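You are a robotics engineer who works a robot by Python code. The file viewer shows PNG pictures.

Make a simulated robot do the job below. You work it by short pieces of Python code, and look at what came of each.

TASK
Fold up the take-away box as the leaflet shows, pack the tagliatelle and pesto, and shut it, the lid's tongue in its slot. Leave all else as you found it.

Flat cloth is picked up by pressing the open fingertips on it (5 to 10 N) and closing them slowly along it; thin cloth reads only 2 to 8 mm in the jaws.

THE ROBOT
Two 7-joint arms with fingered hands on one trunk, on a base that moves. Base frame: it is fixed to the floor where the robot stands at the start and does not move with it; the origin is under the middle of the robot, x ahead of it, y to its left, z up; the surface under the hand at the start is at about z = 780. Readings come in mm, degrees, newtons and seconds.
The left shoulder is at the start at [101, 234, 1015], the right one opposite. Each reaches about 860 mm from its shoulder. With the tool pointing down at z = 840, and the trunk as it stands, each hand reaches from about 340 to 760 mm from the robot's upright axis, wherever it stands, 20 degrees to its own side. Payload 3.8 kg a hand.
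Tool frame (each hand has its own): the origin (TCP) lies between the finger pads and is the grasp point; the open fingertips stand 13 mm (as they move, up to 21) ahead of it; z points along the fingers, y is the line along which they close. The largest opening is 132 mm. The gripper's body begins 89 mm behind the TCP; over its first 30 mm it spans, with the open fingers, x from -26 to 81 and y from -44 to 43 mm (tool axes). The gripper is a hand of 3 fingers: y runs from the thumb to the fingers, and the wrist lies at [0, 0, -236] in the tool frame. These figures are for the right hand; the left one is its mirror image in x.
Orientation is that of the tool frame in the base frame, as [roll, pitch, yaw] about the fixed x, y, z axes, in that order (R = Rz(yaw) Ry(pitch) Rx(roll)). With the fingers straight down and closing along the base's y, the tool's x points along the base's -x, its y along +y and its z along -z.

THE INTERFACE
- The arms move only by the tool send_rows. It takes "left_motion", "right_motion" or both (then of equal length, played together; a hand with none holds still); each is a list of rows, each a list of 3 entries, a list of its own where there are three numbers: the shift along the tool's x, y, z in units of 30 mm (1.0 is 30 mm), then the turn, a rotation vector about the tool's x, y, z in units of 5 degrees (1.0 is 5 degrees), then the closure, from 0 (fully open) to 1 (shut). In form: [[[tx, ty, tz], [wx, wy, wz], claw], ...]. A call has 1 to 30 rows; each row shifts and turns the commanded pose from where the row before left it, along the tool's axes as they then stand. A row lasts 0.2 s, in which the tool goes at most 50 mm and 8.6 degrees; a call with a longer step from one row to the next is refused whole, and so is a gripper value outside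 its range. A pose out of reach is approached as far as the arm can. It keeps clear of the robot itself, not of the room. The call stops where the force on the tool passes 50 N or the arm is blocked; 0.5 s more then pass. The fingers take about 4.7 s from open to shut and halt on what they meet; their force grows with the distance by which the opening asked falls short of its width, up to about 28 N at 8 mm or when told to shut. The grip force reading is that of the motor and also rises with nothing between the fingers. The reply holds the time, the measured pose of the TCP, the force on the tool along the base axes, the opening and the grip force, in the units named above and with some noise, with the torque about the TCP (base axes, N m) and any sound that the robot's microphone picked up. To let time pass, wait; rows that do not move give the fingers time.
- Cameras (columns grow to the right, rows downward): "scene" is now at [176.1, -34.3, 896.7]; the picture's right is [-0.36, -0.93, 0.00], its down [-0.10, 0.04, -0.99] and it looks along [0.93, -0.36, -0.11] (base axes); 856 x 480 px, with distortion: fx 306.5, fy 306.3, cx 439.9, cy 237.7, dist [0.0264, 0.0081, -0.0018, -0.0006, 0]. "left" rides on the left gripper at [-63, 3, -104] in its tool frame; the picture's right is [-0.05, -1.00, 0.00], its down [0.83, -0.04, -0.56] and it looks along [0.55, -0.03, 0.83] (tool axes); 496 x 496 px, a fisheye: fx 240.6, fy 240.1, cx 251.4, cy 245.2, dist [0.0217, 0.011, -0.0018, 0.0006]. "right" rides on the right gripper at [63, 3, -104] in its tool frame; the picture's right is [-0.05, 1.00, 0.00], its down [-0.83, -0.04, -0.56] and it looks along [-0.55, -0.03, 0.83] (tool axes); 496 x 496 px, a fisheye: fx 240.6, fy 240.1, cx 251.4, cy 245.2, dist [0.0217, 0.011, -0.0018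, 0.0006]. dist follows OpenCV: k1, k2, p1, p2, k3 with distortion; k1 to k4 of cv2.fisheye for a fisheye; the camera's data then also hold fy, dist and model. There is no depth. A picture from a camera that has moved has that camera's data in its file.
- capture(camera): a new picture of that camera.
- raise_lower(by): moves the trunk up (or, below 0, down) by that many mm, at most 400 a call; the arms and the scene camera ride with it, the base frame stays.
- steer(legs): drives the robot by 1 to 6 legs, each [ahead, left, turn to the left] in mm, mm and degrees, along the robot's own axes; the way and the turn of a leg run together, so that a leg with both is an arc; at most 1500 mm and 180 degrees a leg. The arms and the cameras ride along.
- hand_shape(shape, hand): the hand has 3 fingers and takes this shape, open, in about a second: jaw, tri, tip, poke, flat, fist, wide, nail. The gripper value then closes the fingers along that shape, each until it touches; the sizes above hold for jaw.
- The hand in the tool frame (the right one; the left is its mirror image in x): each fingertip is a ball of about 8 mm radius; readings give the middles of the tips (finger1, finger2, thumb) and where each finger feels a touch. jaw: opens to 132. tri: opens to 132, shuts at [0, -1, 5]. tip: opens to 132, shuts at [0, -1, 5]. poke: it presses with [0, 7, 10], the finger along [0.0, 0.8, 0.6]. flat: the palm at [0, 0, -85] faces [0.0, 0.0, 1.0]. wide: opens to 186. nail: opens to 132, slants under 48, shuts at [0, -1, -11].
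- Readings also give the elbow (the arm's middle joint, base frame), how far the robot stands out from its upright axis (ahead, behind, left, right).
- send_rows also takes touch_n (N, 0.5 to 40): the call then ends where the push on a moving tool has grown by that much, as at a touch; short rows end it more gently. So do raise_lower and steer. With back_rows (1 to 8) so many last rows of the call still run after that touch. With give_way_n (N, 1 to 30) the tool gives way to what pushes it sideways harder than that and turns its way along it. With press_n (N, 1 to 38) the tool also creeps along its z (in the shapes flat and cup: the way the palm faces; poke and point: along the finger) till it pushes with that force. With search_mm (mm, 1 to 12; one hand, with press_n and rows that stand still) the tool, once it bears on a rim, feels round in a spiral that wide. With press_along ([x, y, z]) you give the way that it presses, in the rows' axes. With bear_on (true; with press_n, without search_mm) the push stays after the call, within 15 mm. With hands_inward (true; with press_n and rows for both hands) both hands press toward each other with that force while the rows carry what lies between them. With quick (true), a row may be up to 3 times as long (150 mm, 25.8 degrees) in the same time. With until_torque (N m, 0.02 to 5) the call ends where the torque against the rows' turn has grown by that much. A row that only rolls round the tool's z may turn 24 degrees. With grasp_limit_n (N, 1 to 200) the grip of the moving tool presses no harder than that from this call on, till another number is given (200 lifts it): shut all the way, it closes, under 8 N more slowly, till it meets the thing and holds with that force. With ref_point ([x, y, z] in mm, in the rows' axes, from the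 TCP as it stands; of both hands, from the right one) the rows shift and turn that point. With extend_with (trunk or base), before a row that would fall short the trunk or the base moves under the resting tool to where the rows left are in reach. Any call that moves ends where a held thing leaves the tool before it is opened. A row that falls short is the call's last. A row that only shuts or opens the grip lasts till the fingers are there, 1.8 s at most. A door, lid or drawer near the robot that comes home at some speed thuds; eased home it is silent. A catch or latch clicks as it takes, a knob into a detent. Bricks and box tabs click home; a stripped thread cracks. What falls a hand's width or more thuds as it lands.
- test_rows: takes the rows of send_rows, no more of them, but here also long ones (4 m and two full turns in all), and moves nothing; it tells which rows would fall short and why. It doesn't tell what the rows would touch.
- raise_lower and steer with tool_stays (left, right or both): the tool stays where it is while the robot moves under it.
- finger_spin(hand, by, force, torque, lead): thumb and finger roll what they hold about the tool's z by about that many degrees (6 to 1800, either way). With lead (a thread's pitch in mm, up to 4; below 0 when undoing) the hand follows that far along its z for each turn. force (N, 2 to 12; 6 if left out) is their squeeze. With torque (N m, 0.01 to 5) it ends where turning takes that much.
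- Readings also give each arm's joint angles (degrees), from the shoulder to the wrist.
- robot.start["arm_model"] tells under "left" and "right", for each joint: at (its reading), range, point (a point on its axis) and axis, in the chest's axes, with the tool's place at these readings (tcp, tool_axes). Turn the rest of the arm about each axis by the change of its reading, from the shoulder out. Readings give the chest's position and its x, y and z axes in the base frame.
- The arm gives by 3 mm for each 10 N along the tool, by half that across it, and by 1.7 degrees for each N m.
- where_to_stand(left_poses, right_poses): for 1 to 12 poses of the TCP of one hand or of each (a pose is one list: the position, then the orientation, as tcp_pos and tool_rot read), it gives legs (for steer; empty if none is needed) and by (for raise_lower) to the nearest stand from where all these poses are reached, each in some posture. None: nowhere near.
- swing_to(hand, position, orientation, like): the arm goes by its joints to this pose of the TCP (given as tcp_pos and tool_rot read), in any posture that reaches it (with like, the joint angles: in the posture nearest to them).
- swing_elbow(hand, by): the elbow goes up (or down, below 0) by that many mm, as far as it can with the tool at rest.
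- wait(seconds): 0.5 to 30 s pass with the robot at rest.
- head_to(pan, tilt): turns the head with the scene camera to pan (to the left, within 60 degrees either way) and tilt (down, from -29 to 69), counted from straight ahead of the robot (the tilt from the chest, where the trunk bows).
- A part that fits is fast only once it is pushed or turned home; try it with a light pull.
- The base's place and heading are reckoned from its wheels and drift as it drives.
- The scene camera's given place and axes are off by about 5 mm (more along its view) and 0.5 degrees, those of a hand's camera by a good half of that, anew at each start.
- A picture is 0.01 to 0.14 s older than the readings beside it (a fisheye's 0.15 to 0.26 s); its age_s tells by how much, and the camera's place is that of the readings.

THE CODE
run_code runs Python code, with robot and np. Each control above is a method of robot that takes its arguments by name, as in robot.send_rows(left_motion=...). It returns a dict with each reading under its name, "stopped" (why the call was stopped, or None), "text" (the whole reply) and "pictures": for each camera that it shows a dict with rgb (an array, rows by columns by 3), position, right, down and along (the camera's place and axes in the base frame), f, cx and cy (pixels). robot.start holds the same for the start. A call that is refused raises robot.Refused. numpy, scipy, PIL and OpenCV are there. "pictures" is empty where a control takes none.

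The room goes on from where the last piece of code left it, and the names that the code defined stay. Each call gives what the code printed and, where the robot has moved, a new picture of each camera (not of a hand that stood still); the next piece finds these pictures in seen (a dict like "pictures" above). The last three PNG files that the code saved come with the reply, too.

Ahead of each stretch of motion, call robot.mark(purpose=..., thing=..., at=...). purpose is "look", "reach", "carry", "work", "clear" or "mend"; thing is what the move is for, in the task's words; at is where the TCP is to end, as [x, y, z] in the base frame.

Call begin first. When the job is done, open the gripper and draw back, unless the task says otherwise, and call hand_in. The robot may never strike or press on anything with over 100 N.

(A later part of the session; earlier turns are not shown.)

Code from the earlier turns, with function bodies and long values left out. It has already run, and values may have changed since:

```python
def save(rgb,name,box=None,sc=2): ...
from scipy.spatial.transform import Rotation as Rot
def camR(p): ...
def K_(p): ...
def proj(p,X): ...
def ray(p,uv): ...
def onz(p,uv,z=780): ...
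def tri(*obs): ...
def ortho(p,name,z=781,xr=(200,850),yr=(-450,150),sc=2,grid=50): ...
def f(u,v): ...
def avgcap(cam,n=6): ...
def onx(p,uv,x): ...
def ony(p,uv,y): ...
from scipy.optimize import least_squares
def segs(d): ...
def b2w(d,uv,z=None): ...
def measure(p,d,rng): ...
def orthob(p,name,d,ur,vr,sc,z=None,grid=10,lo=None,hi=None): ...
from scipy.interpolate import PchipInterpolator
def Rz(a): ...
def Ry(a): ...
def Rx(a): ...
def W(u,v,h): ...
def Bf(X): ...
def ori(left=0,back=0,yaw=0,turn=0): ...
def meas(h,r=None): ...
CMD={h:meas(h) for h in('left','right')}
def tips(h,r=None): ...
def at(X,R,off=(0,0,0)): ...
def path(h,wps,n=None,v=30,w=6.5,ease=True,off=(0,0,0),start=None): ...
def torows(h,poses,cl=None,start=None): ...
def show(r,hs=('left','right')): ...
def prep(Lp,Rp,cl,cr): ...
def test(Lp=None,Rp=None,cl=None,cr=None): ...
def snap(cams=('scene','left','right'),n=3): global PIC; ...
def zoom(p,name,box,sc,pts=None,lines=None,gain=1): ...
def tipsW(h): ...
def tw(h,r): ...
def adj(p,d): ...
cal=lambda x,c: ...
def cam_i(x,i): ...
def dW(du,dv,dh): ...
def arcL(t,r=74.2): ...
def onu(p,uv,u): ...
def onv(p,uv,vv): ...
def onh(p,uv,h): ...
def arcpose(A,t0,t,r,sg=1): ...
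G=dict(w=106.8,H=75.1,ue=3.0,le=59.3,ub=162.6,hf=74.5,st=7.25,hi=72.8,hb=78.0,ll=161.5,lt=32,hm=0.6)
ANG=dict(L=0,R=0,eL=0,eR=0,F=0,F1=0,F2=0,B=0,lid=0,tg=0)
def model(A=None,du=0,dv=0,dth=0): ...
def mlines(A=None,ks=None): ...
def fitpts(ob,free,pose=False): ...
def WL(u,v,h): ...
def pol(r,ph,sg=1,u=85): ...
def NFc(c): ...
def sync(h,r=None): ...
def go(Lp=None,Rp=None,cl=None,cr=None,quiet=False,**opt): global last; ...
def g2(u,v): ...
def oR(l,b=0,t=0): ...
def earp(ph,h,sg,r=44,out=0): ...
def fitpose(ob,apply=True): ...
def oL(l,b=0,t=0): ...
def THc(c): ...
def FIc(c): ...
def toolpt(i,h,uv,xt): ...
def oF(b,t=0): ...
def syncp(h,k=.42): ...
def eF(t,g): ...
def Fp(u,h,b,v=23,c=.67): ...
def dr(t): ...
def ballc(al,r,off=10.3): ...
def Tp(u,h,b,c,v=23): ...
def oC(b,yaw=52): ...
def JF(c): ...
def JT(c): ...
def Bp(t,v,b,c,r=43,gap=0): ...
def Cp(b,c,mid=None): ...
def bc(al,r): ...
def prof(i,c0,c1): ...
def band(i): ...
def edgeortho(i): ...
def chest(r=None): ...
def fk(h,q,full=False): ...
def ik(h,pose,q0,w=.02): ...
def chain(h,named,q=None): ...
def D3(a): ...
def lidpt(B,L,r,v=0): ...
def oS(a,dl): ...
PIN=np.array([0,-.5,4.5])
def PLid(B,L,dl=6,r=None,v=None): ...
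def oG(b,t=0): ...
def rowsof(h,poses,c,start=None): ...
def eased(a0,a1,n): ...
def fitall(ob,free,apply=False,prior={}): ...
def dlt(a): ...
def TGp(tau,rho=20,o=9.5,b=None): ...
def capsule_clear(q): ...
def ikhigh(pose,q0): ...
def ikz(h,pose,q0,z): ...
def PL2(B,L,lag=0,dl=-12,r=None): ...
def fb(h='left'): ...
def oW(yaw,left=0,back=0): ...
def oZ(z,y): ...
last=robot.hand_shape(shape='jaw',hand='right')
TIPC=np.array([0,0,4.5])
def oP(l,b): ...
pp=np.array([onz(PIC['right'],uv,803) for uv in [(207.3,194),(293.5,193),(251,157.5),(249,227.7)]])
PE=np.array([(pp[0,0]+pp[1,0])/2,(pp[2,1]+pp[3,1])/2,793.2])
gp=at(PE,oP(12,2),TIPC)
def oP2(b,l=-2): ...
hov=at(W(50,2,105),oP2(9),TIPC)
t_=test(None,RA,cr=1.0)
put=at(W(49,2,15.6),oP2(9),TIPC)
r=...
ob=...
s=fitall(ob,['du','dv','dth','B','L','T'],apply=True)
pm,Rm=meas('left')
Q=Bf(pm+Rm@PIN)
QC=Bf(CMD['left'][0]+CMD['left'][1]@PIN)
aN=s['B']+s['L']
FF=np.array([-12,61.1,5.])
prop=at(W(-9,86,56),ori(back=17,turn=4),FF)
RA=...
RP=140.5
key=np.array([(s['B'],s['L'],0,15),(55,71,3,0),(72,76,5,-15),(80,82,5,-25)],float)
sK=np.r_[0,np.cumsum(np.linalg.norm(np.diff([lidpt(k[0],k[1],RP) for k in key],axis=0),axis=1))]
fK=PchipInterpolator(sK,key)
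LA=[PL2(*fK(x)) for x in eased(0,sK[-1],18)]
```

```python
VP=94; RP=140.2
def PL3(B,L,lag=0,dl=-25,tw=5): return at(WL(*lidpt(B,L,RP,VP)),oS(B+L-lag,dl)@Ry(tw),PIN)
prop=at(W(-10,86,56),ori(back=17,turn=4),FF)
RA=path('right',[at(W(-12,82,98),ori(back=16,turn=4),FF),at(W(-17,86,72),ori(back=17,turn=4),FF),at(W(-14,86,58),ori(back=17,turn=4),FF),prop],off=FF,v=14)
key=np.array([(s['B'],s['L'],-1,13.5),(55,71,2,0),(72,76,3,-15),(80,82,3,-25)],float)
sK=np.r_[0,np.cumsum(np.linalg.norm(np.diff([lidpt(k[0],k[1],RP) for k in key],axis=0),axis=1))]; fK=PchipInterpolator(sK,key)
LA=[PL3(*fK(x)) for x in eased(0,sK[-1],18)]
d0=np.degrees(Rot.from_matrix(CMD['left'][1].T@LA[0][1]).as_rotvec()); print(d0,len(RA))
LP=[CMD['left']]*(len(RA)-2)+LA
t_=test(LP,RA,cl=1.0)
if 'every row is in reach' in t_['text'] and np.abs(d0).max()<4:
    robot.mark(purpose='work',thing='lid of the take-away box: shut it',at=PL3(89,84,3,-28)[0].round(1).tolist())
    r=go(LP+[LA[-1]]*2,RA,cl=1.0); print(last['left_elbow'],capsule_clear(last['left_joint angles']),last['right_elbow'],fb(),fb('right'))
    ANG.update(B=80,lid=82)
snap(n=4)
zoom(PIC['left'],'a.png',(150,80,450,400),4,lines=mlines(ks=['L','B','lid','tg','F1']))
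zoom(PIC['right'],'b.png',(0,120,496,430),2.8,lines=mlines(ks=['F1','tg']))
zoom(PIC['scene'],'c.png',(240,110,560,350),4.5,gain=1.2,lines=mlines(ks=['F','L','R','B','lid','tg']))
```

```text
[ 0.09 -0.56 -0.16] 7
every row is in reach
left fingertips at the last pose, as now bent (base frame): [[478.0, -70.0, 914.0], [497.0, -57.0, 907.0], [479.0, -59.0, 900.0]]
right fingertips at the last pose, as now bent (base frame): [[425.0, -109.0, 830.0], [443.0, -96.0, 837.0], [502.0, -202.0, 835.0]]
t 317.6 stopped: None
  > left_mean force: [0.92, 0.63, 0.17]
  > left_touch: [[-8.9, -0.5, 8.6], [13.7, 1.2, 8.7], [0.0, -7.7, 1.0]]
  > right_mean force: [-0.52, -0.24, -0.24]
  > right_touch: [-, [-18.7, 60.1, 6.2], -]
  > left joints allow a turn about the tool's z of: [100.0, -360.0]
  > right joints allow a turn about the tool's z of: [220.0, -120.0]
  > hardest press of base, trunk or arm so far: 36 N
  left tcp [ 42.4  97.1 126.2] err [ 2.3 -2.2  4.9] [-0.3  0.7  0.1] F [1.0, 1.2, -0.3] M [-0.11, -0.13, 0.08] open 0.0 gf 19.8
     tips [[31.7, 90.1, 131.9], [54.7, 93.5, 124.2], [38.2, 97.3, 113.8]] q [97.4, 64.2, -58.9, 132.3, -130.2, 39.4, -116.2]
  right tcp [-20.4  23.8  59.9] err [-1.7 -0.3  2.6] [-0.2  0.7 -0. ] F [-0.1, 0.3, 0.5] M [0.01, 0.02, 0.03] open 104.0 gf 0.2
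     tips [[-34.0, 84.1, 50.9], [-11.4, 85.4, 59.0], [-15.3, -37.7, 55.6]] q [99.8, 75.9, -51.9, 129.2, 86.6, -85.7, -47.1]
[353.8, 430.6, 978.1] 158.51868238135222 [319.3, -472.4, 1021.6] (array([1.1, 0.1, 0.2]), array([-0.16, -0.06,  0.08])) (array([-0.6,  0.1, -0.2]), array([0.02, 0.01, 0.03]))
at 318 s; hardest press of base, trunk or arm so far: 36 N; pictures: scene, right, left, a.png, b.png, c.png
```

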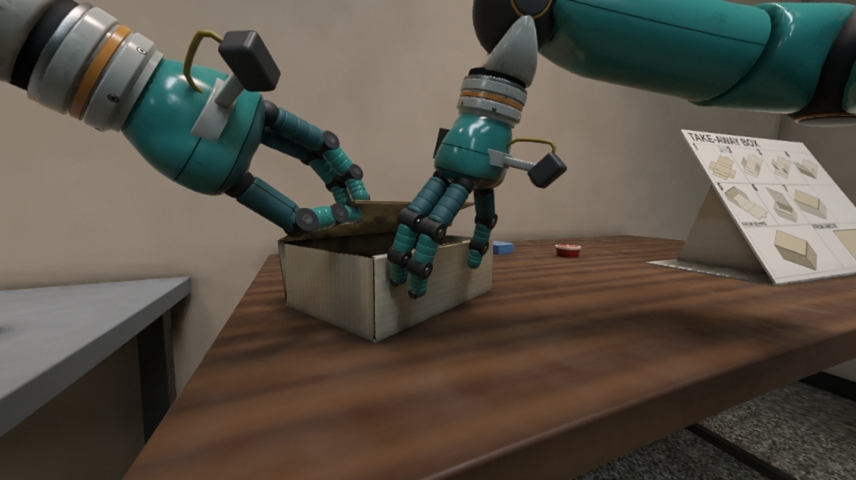

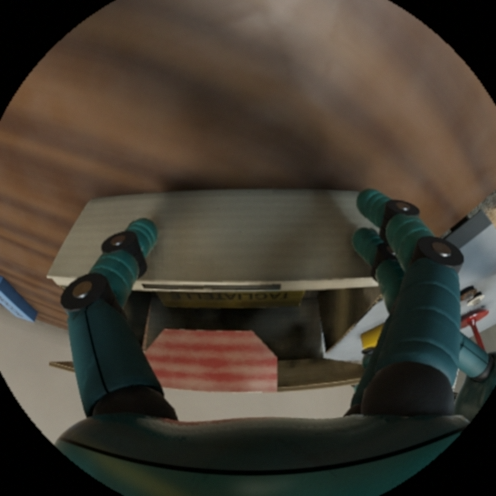

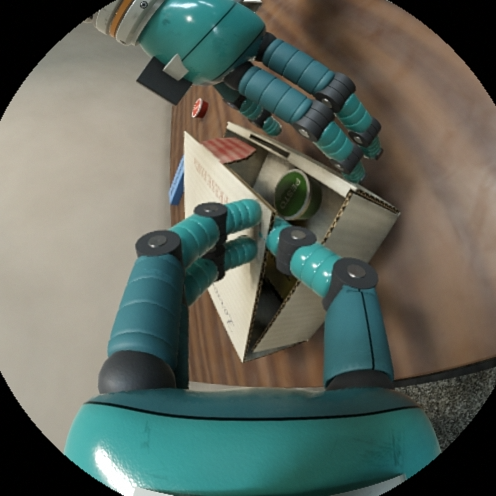

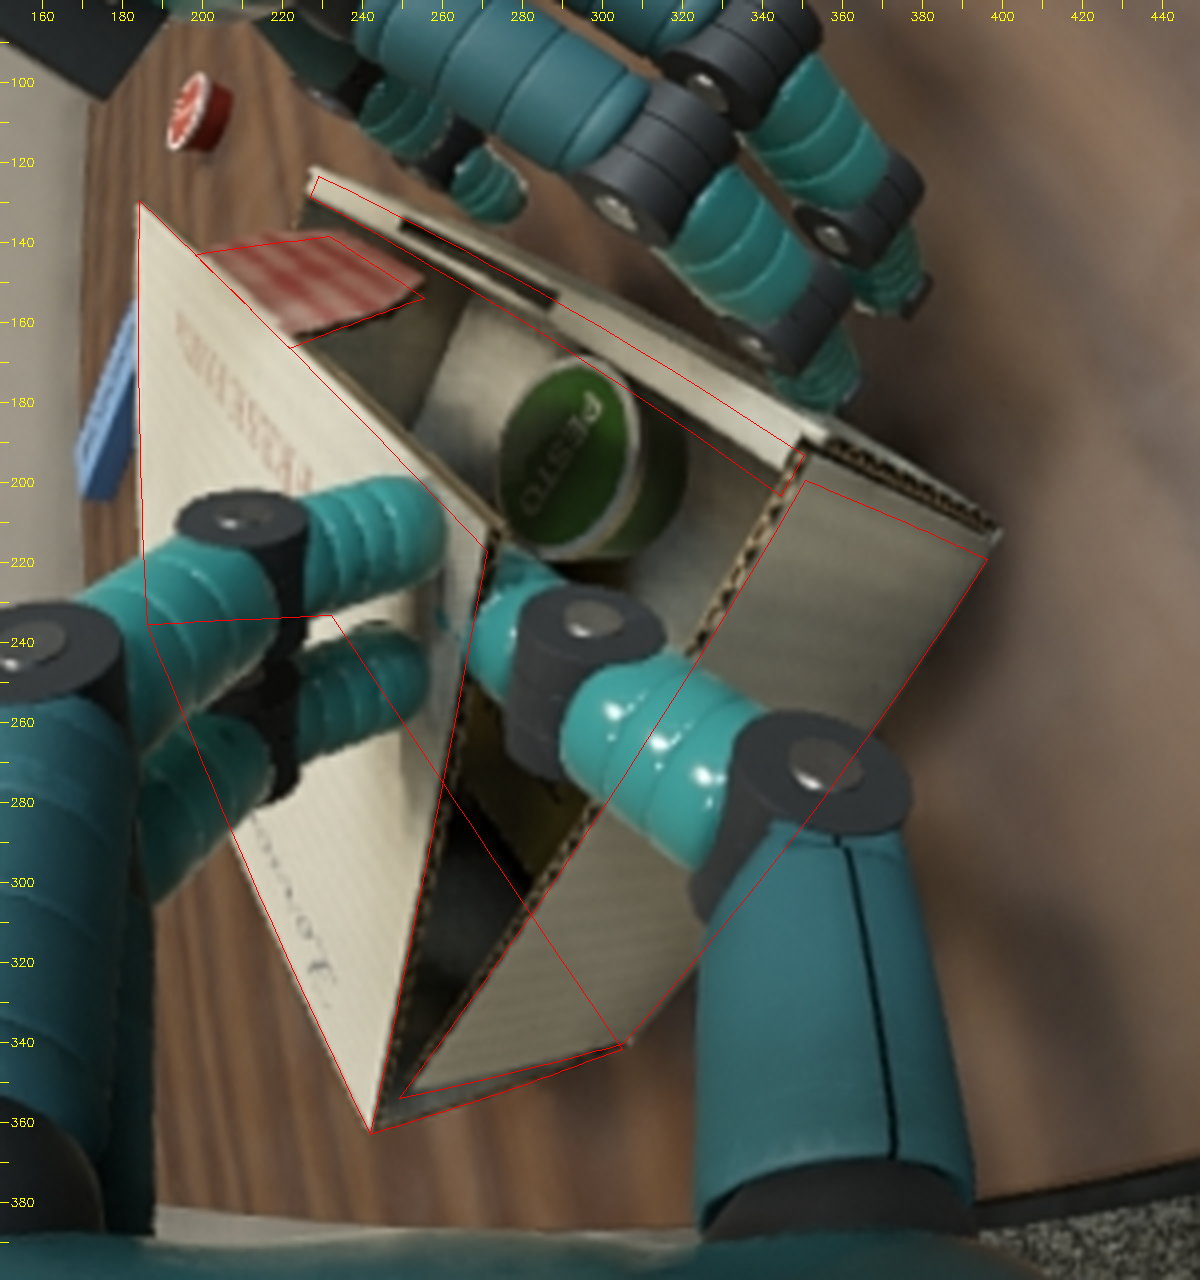

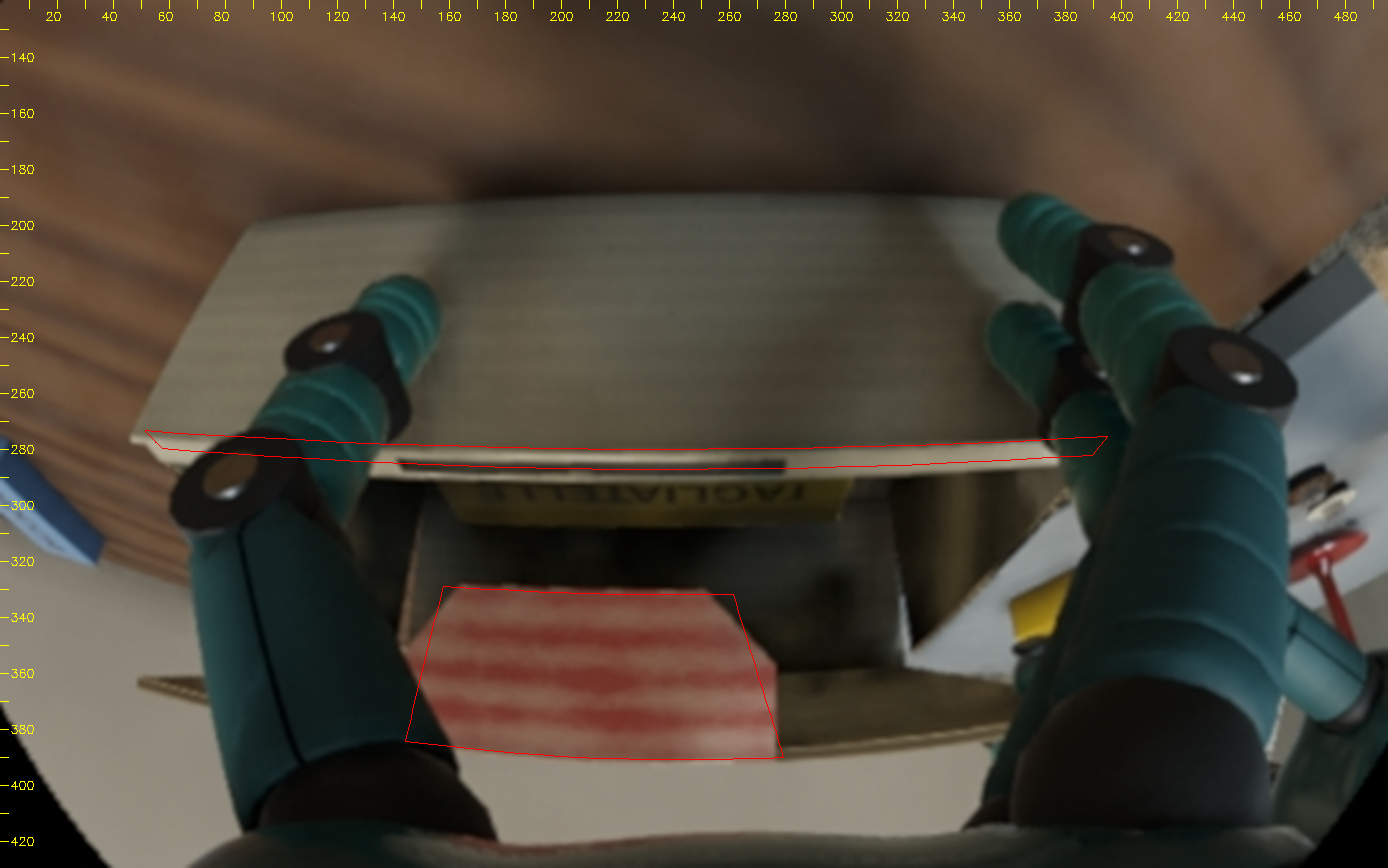

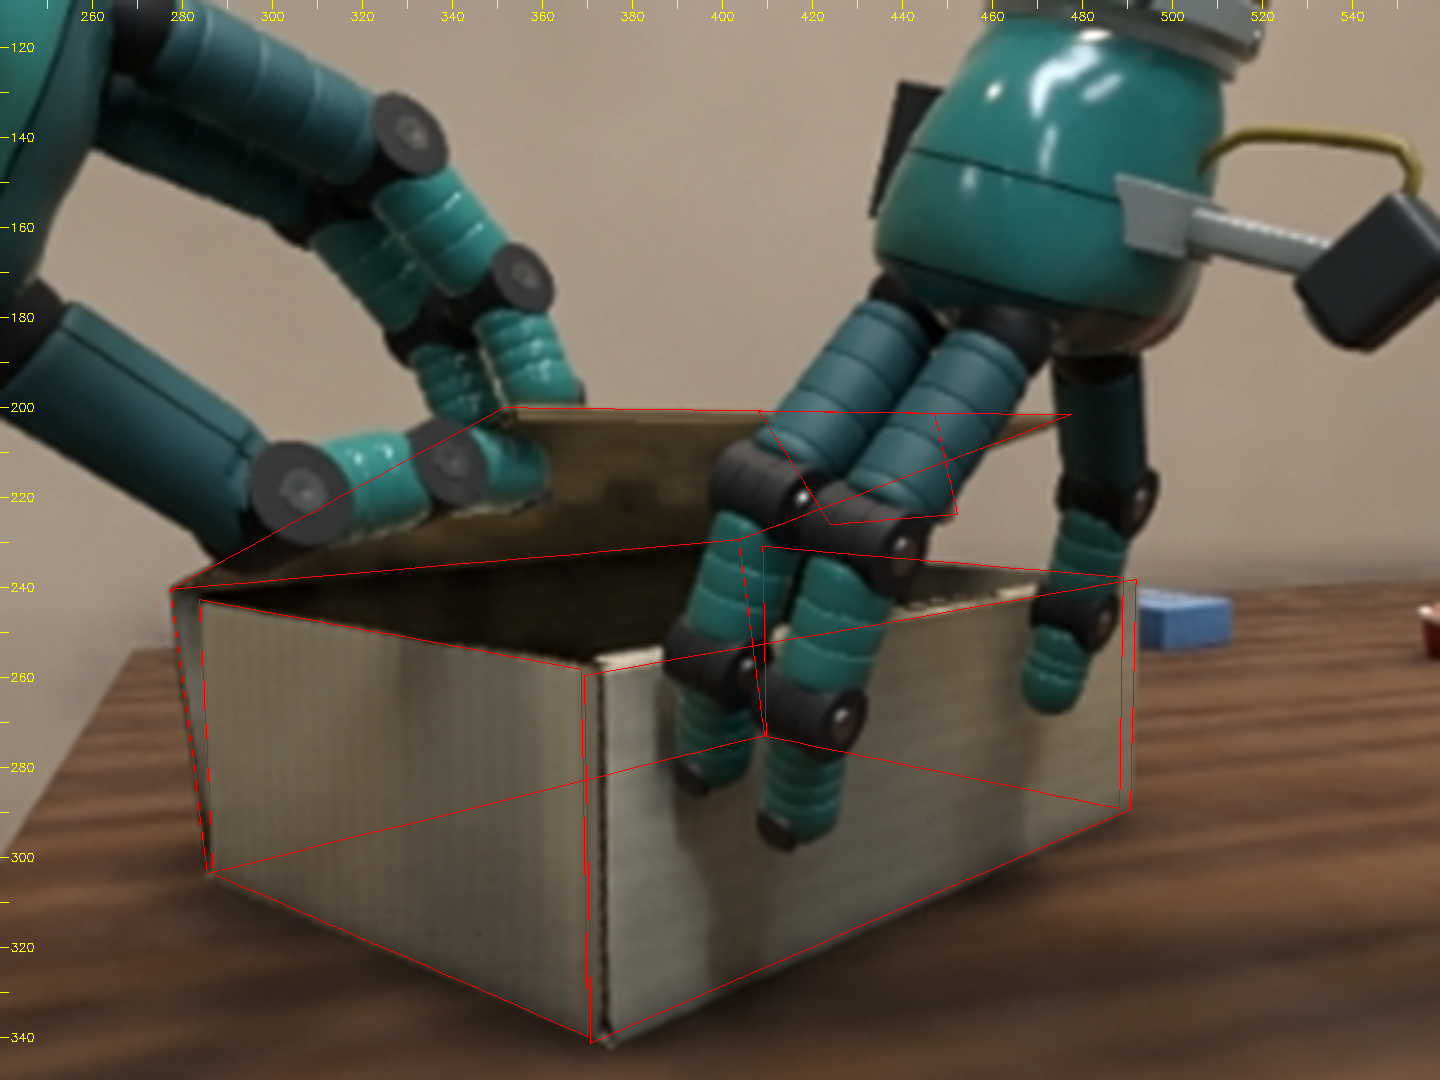

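```python
def rel(tl,tr,sl,sr):
    o=[tri((PIC['left'],a),(PIC['right'],b)) for a,b in (tl,tr,sl,sr)]
    for nm,(X,e) in zip(('tipL','tipR','slotL','slotR'),o): print(nm,Bf(X).round(1),e)
    d=Bf((o[0][0]+o[1][0])/2)-Bf((o[2][0]+o[3][0])/2); print('tip-slot',d.round(1)); return d
d=rel(((255.5,149),(252,330)),((234,136.5),(165,328.5)),((286.5,154.5),(280,286.3)),((250,135.5),(142,285.5)))
X,e=tri((PIC['left'],(221.5,163)),(PIC['right'],(276.5,390)));print('root',Bf(X),e)
print('pinch',Bf(meas('left')[0]+meas('left')[1]@PIN),Bf(CMD['left'][0]+CMD['left'][1]@PIN))
zoom(PIC['left'],'a.png',(195,115,305,180),12,gain=1.3)
zoom(PIC['right'],'b.png',(125,265,300,400),8,gain=1.5)
```

```text
tipL [ 6.4 21.5 99.9] [0.4, 0.4]
tipR [  6.4 -21.2 101. ] [0.2, 0.2]
slotL [ 0.2 35.5 79.7] [0.0, 0.0]
slotR [  1.4 -36.2  78.8] [0.8, 0.8]
tip-slot [ 5.6  0.5 21.2]
root [ 22.61  33.24 127.7 ] [0.1, 0.1]
pinch [ 41.89  93.28 123.87] [ 39.59  95.5  118.96]
at 318 s; hardest press of base, trunk or arm so far: 36 N; pictures: a.png, b.png
```

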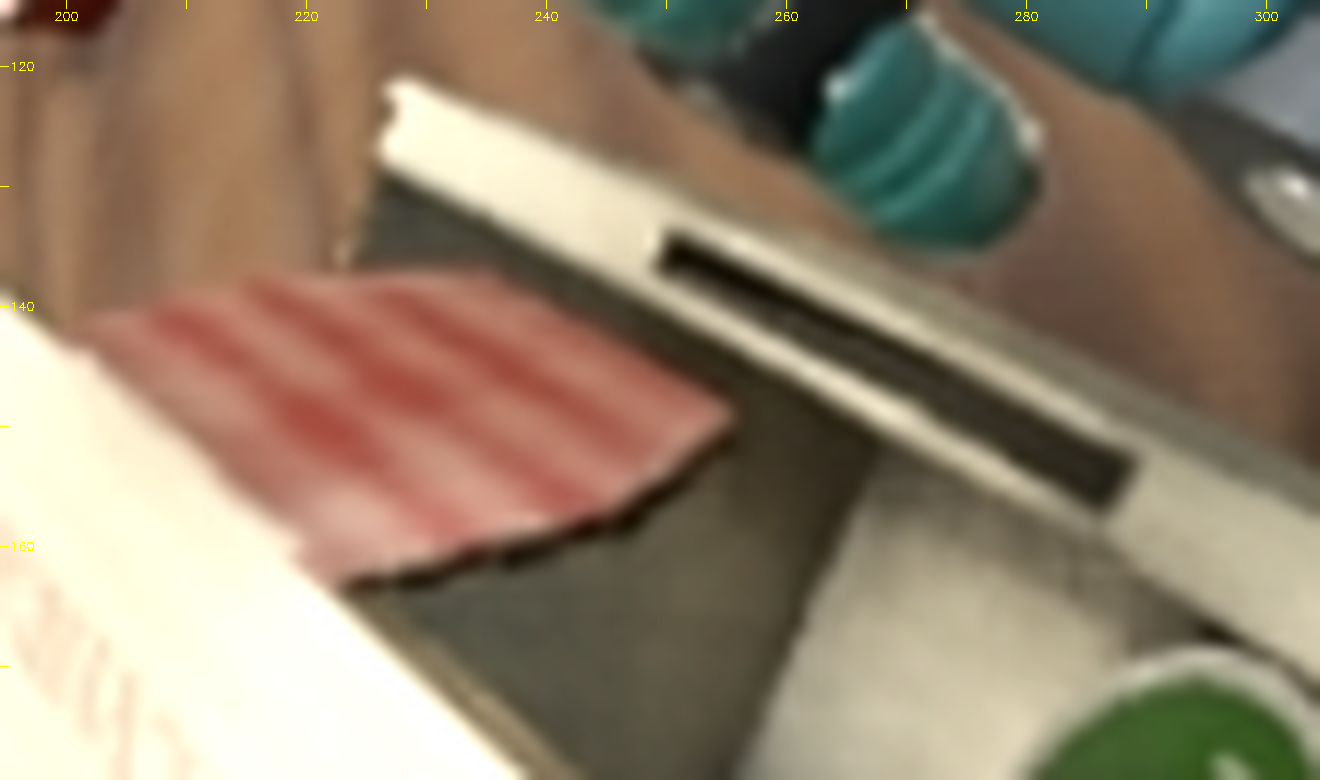

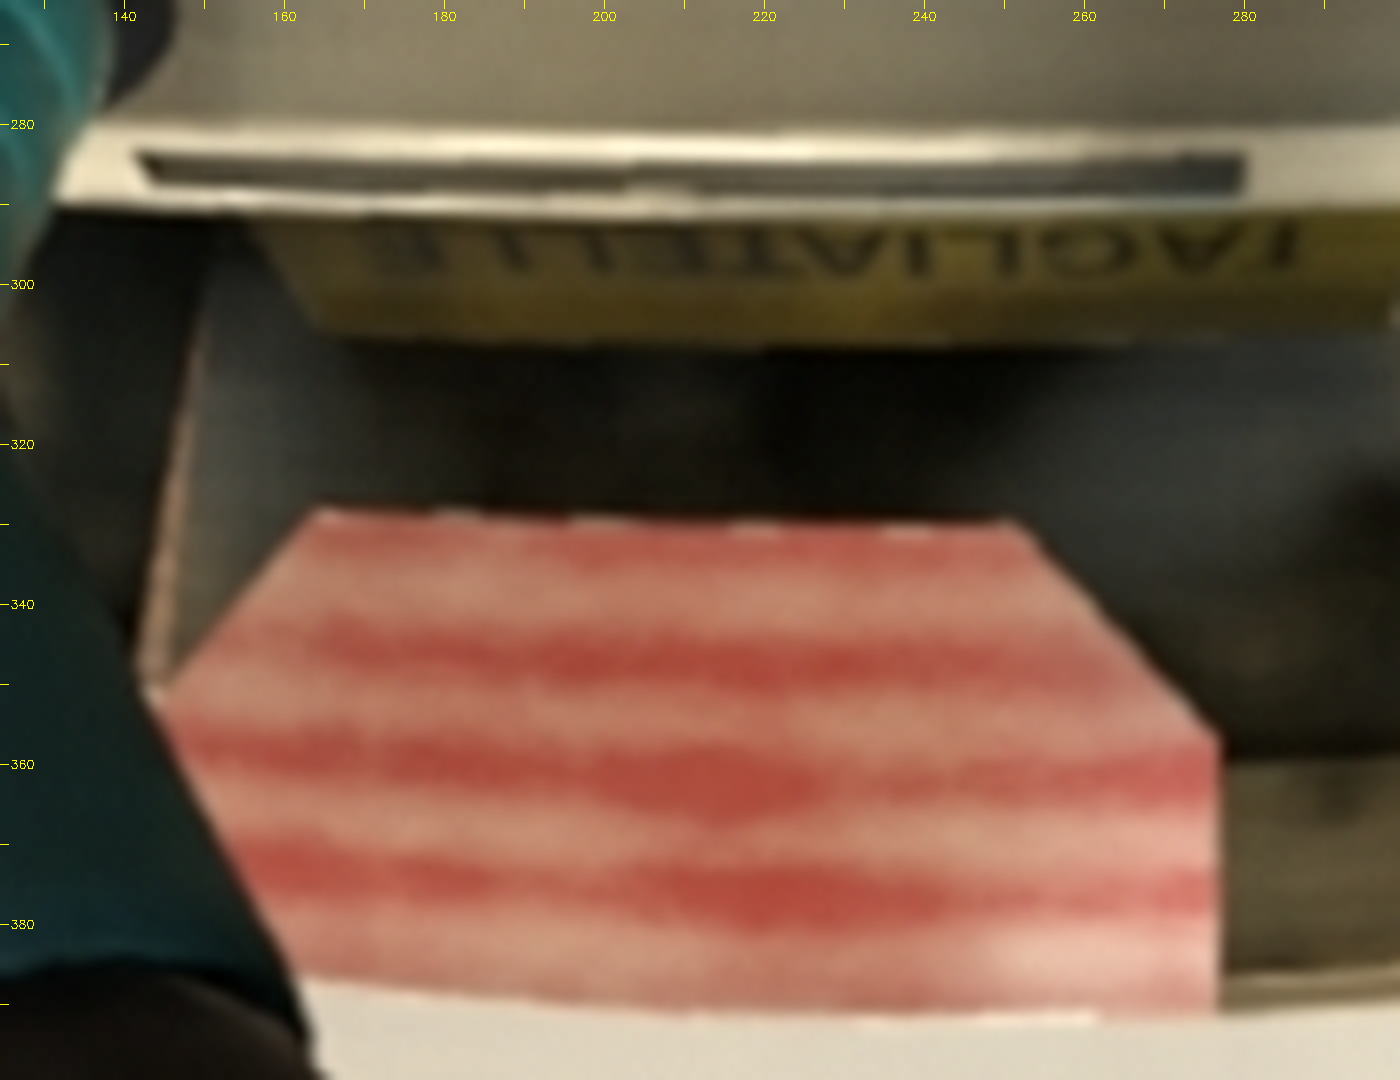

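```python
def tipm(B,L,T=78): return lidpt(B,L,G['ll'])+31.5*D3(B+L+T)
def step(BL,dv):
    t0=tipm(*BL); return least_squares(lambda x:(tipm(*x)-t0)[[0,2]]-np.array(dv),BL).x
BL=step((80,82),(-6.2,-18)); print(BL)
LA=path('left',[PL3(*BL,3,-26)],n=6,off=PIN)
r=go(LA+[LA[-1]],None,cl=1.0); print(fb(),fb('right'))
snap(n=4)
zoom(PIC['left'],'a.png',(195,115,305,180),12,gain=1.3)
zoom(PIC['right'],'b.png',(125,265,300,370),8,gain=1.5)
zoom(PIC['scene'],'c.png',(260,170,520,320),5,gain=1.2)
```

```text
[83.56 84.8 ]
t 319.1 stopped: None
  > left_touch: [[-8.6, 1.9, 10.3], [14.4, 1.4, 8.2], [0.6, -6.5, 0.5]]
  > right_touch: [-, [-17.5, 59.3, 7.3], -]
  > left joints allow a turn about the tool's z of: [90.0, -340.0]
  > hardest press of base, trunk or arm so far: 36 N
  left tcp [ 33.2  98.4 113.3] err [ 2.1 -0.9  6.3] [-0.5  0.8  0.3] F [0.3, 1.8, -0.1] M [-0.19, -0.21, 0.11] open 0.0 gf 19.8
     tips [[21.9, 91.3, 117.7], [45.5, 94.6, 114.5], [30.7, 97.8, 101.8]] q [97.2, 61.8, -60.2, 134.4, -136.8, 44.8, -116.4]
  right tcp [-20.4  23.8  60.1] err [-1.7 -0.3  2.8] [-0.1  0.5 -0.1] F [-1.5, -1.3, 0.2] M [0.02, 0.0, 0.07] open 105.7 gf 0.1
     tips [[-34.0, 84.1, 50.9], [-11.4, 85.4, 59.1], [-15.3, -37.8, 55.9]] q [99.8, 75.9, -51.9, 129.2, 86.6, -85.7, -47.1]
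(array([ 1.2,  1.4, -0.1]), array([-0.27, -0.08,  0.11])) (array([-2. , -0.4,  0.2]), array([ 0.02, -0.01,  0.07]))
at 319 s; hardest press of base, trunk or arm so far: 36 N; pictures: scene, left, a.png, b.png, c.png
```

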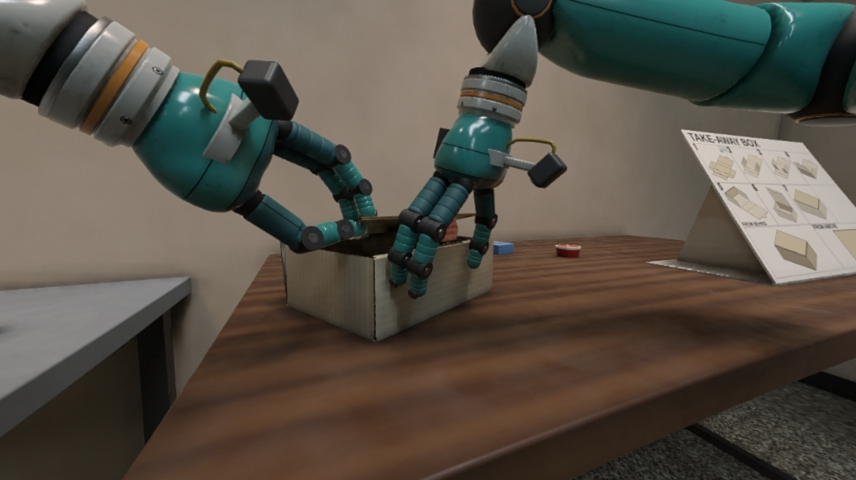

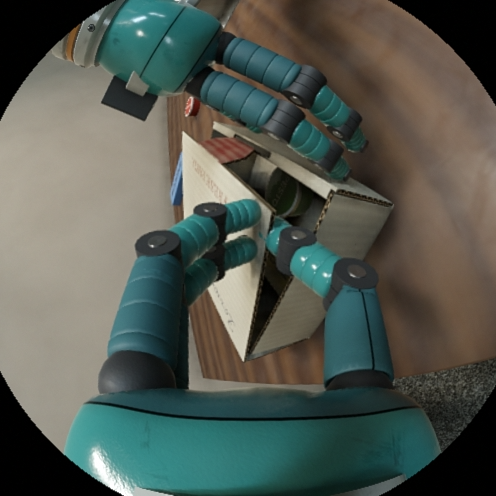

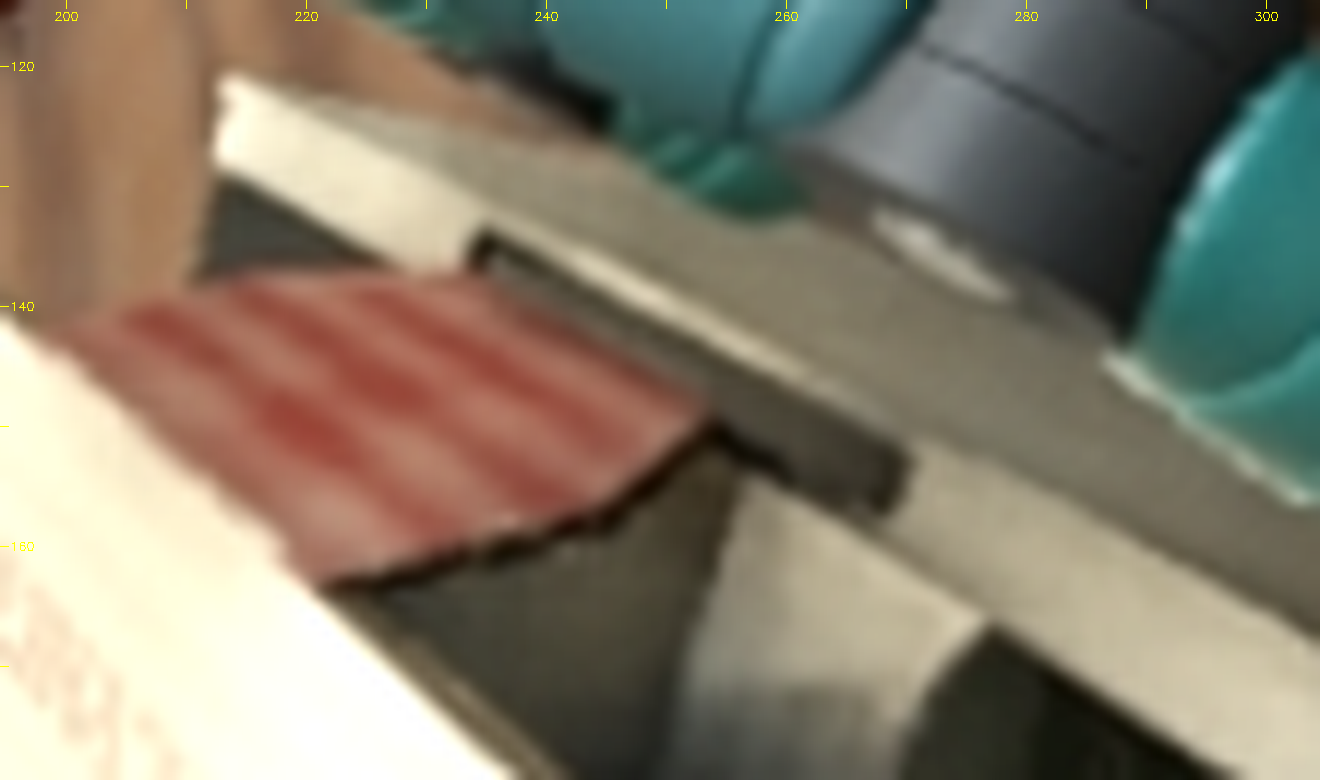

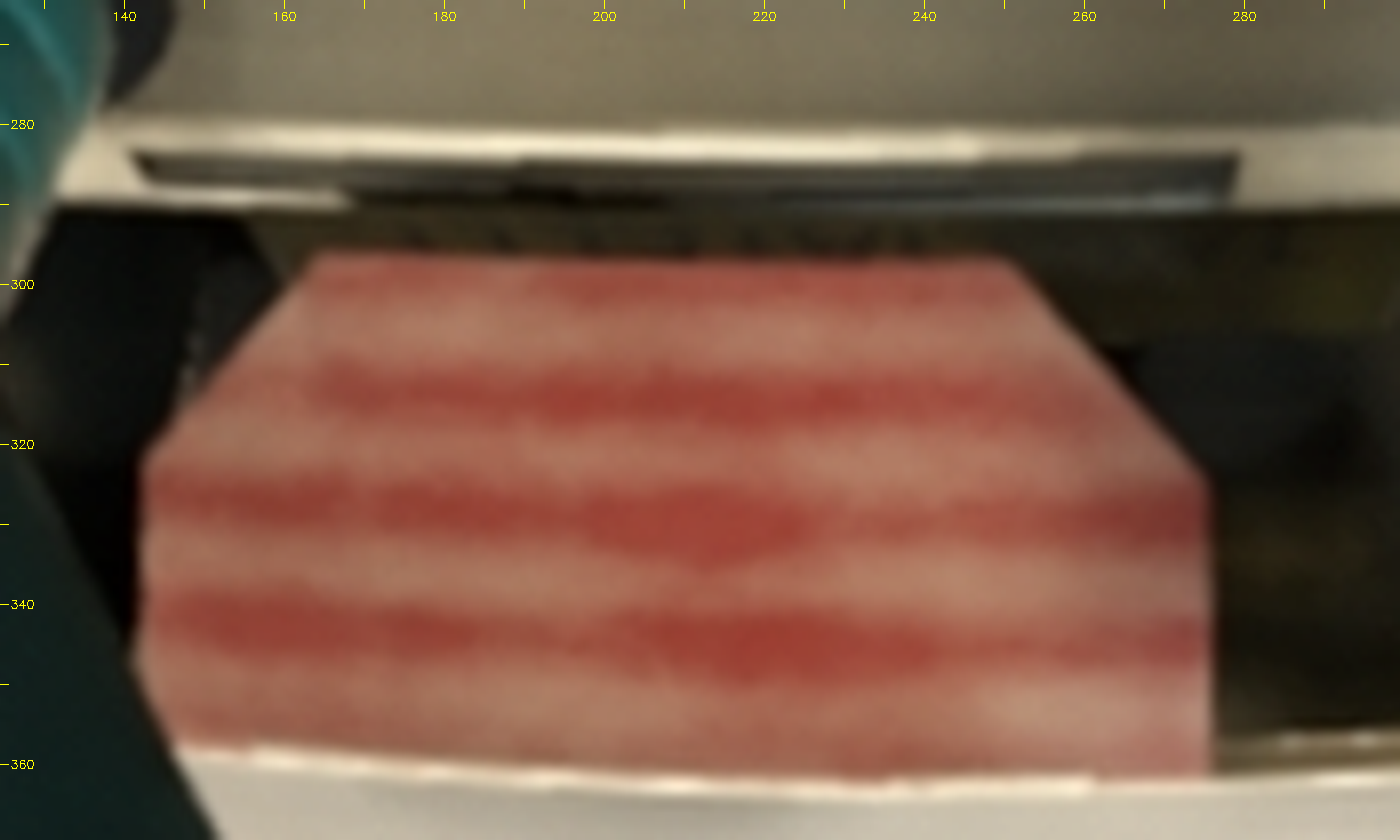

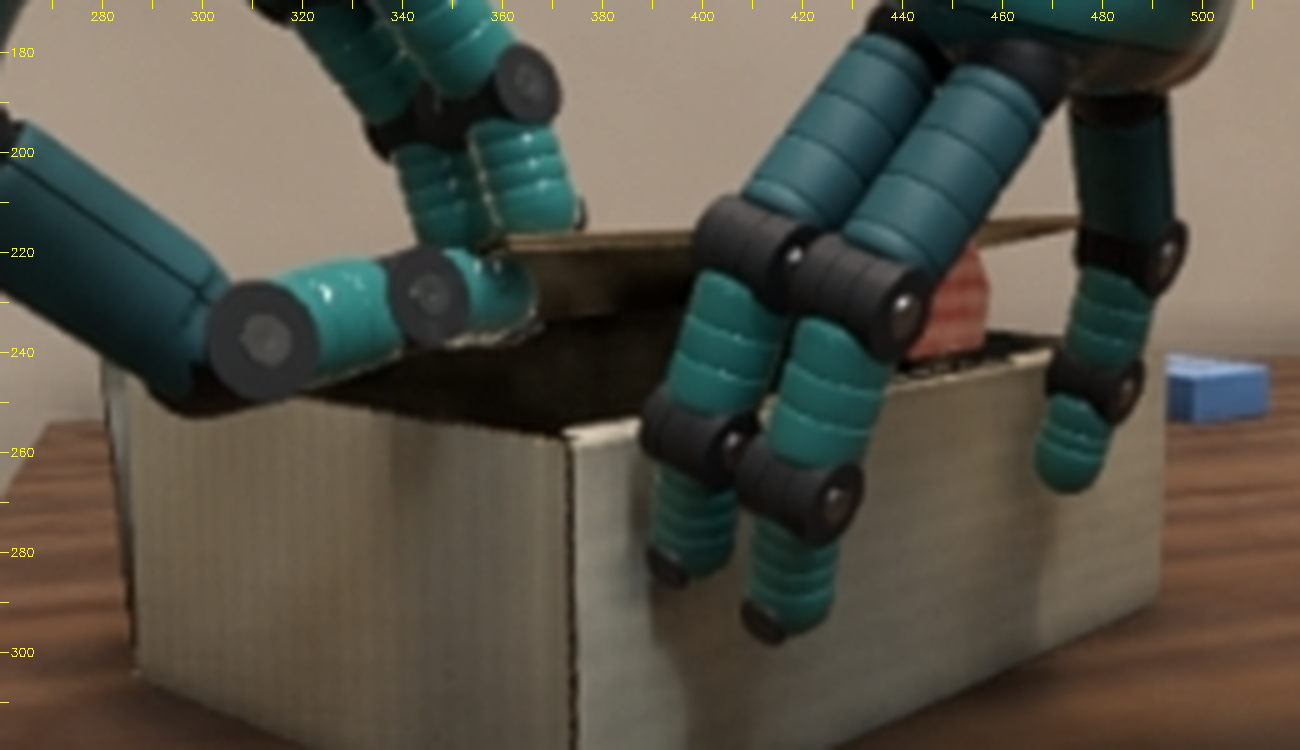

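```python
d=rel(((254.3,148.5),(250.5,296.8)),((233.5,137),(164,296.2)),((269,154.7),(279.2,286.3)),((234.5,135.3),(141.8,285.5)))
X,e=tri((PIC['left'],(220.5,163)),(PIC['right'],(276.3,362)));print('root',Bf(X),e)
```

```text
tipL [ 2.2 21.  83.9] [0.6, 0.6]
tipR [  3.  -23.3  83.8] [0.8, 0.8]
slotL [ 1.7 35.6 78.4] [0.4, 0.4]
slotR [  3.2 -37.3  77.2] [1.3, 1.3]
tip-slot [ 0.1 -0.3  6. ]
root [ 15.16  33.21 114.  ] [0.5, 0.5]
at 319 s; hardest press of base, trunk or arm so far: 36 N; pictures: none, as the robot has not moved
```

```python
def stepE(BL,dv):
    t0=lidpt(*BL,G['ll']); return least_squares(lambda x:(lidpt(*x,G['ll'])-t0)[[0,2]]-np.array(dv),BL).x
BL0=BL.copy()
seq=[step(BL0,(-.9,-2)),step(BL0,(-1.4,-4.5)),step(BL0,(-1.8,-7)),step(BL0,(-2.3,-9))]
print(np.round(seq,1),lidpt(*seq[-1],G['ll'])-lidpt(*BL0,G['ll']))
r=go([PL3(*x,3,-26) for x in seq]+[PL3(*seq[-1],3,-26)],None,cl=1.0); print(fb(),fb('right'))
snap(n=4)
zoom(PIC['left'],'a.png',(195,115,305,180),12,gain=1.3)
zoom(PIC['right'],'b.png',(125,265,300,370),8,gain=1.5)
```

```text
[[84.2 84.9]
 [84.6 85.4]
 [84.9 85.9]
 [85.3 86.2]] [-3.9   0.   -8.35]
t 320.2 stopped: None
  > left_touch: [[-9.9, 1.4, 10.1], [13.6, 0.7, 9.2], [0.8, -6.0, 0.9]]
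  > right_touch: [-, [-18.3, 60.1, 7.3], -]
  > left joints allow a turn about the tool's z of: [90.0, -310.0]
  > hardest press of base, trunk or arm so far: 36 N
  left tcp [ 28.6  98.6 107.5] err [ 1.4 -0.7  7.8] [-0.7  0.8  0.3] F [1.4, 3.5, 3.4] M [-0.23, -0.1, 0.02] open 0.0 gf 20.6
     tips [[17.7, 91.7, 112.6], [40.9, 94.8, 109.4], [26.8, 98.0, 95.9]] q [96.4, 60.4, -60.7, 135.6, -141.3, 47.6, -116.2]
  right tcp [-20.4  24.   60.1] err [-1.8 -0.2  2.8] [-0.1  0.5 -0.1] F [-0.9, -1.0, 0.6] M [-0.02, -0.01, 0.06] open 105.7 gf 0.1
     tips [[-34.0, 84.2, 50.9], [-11.4, 85.5, 59.1], [-15.3, -37.6, 55.9]] q [99.8, 75.9, -51.9, 129.2, 86.6, -85.7, -47.1]
(array([3. , 2.3, 3.4]), array([-0.25,  0.03,  0.02])) (array([-1.3, -0.4,  0.6]), array([-0.02,  0.  ,  0.06]))
at 320 s; hardest press of base, trunk or arm so far: 36 N; pictures: scene, left, a.png, b.png
```

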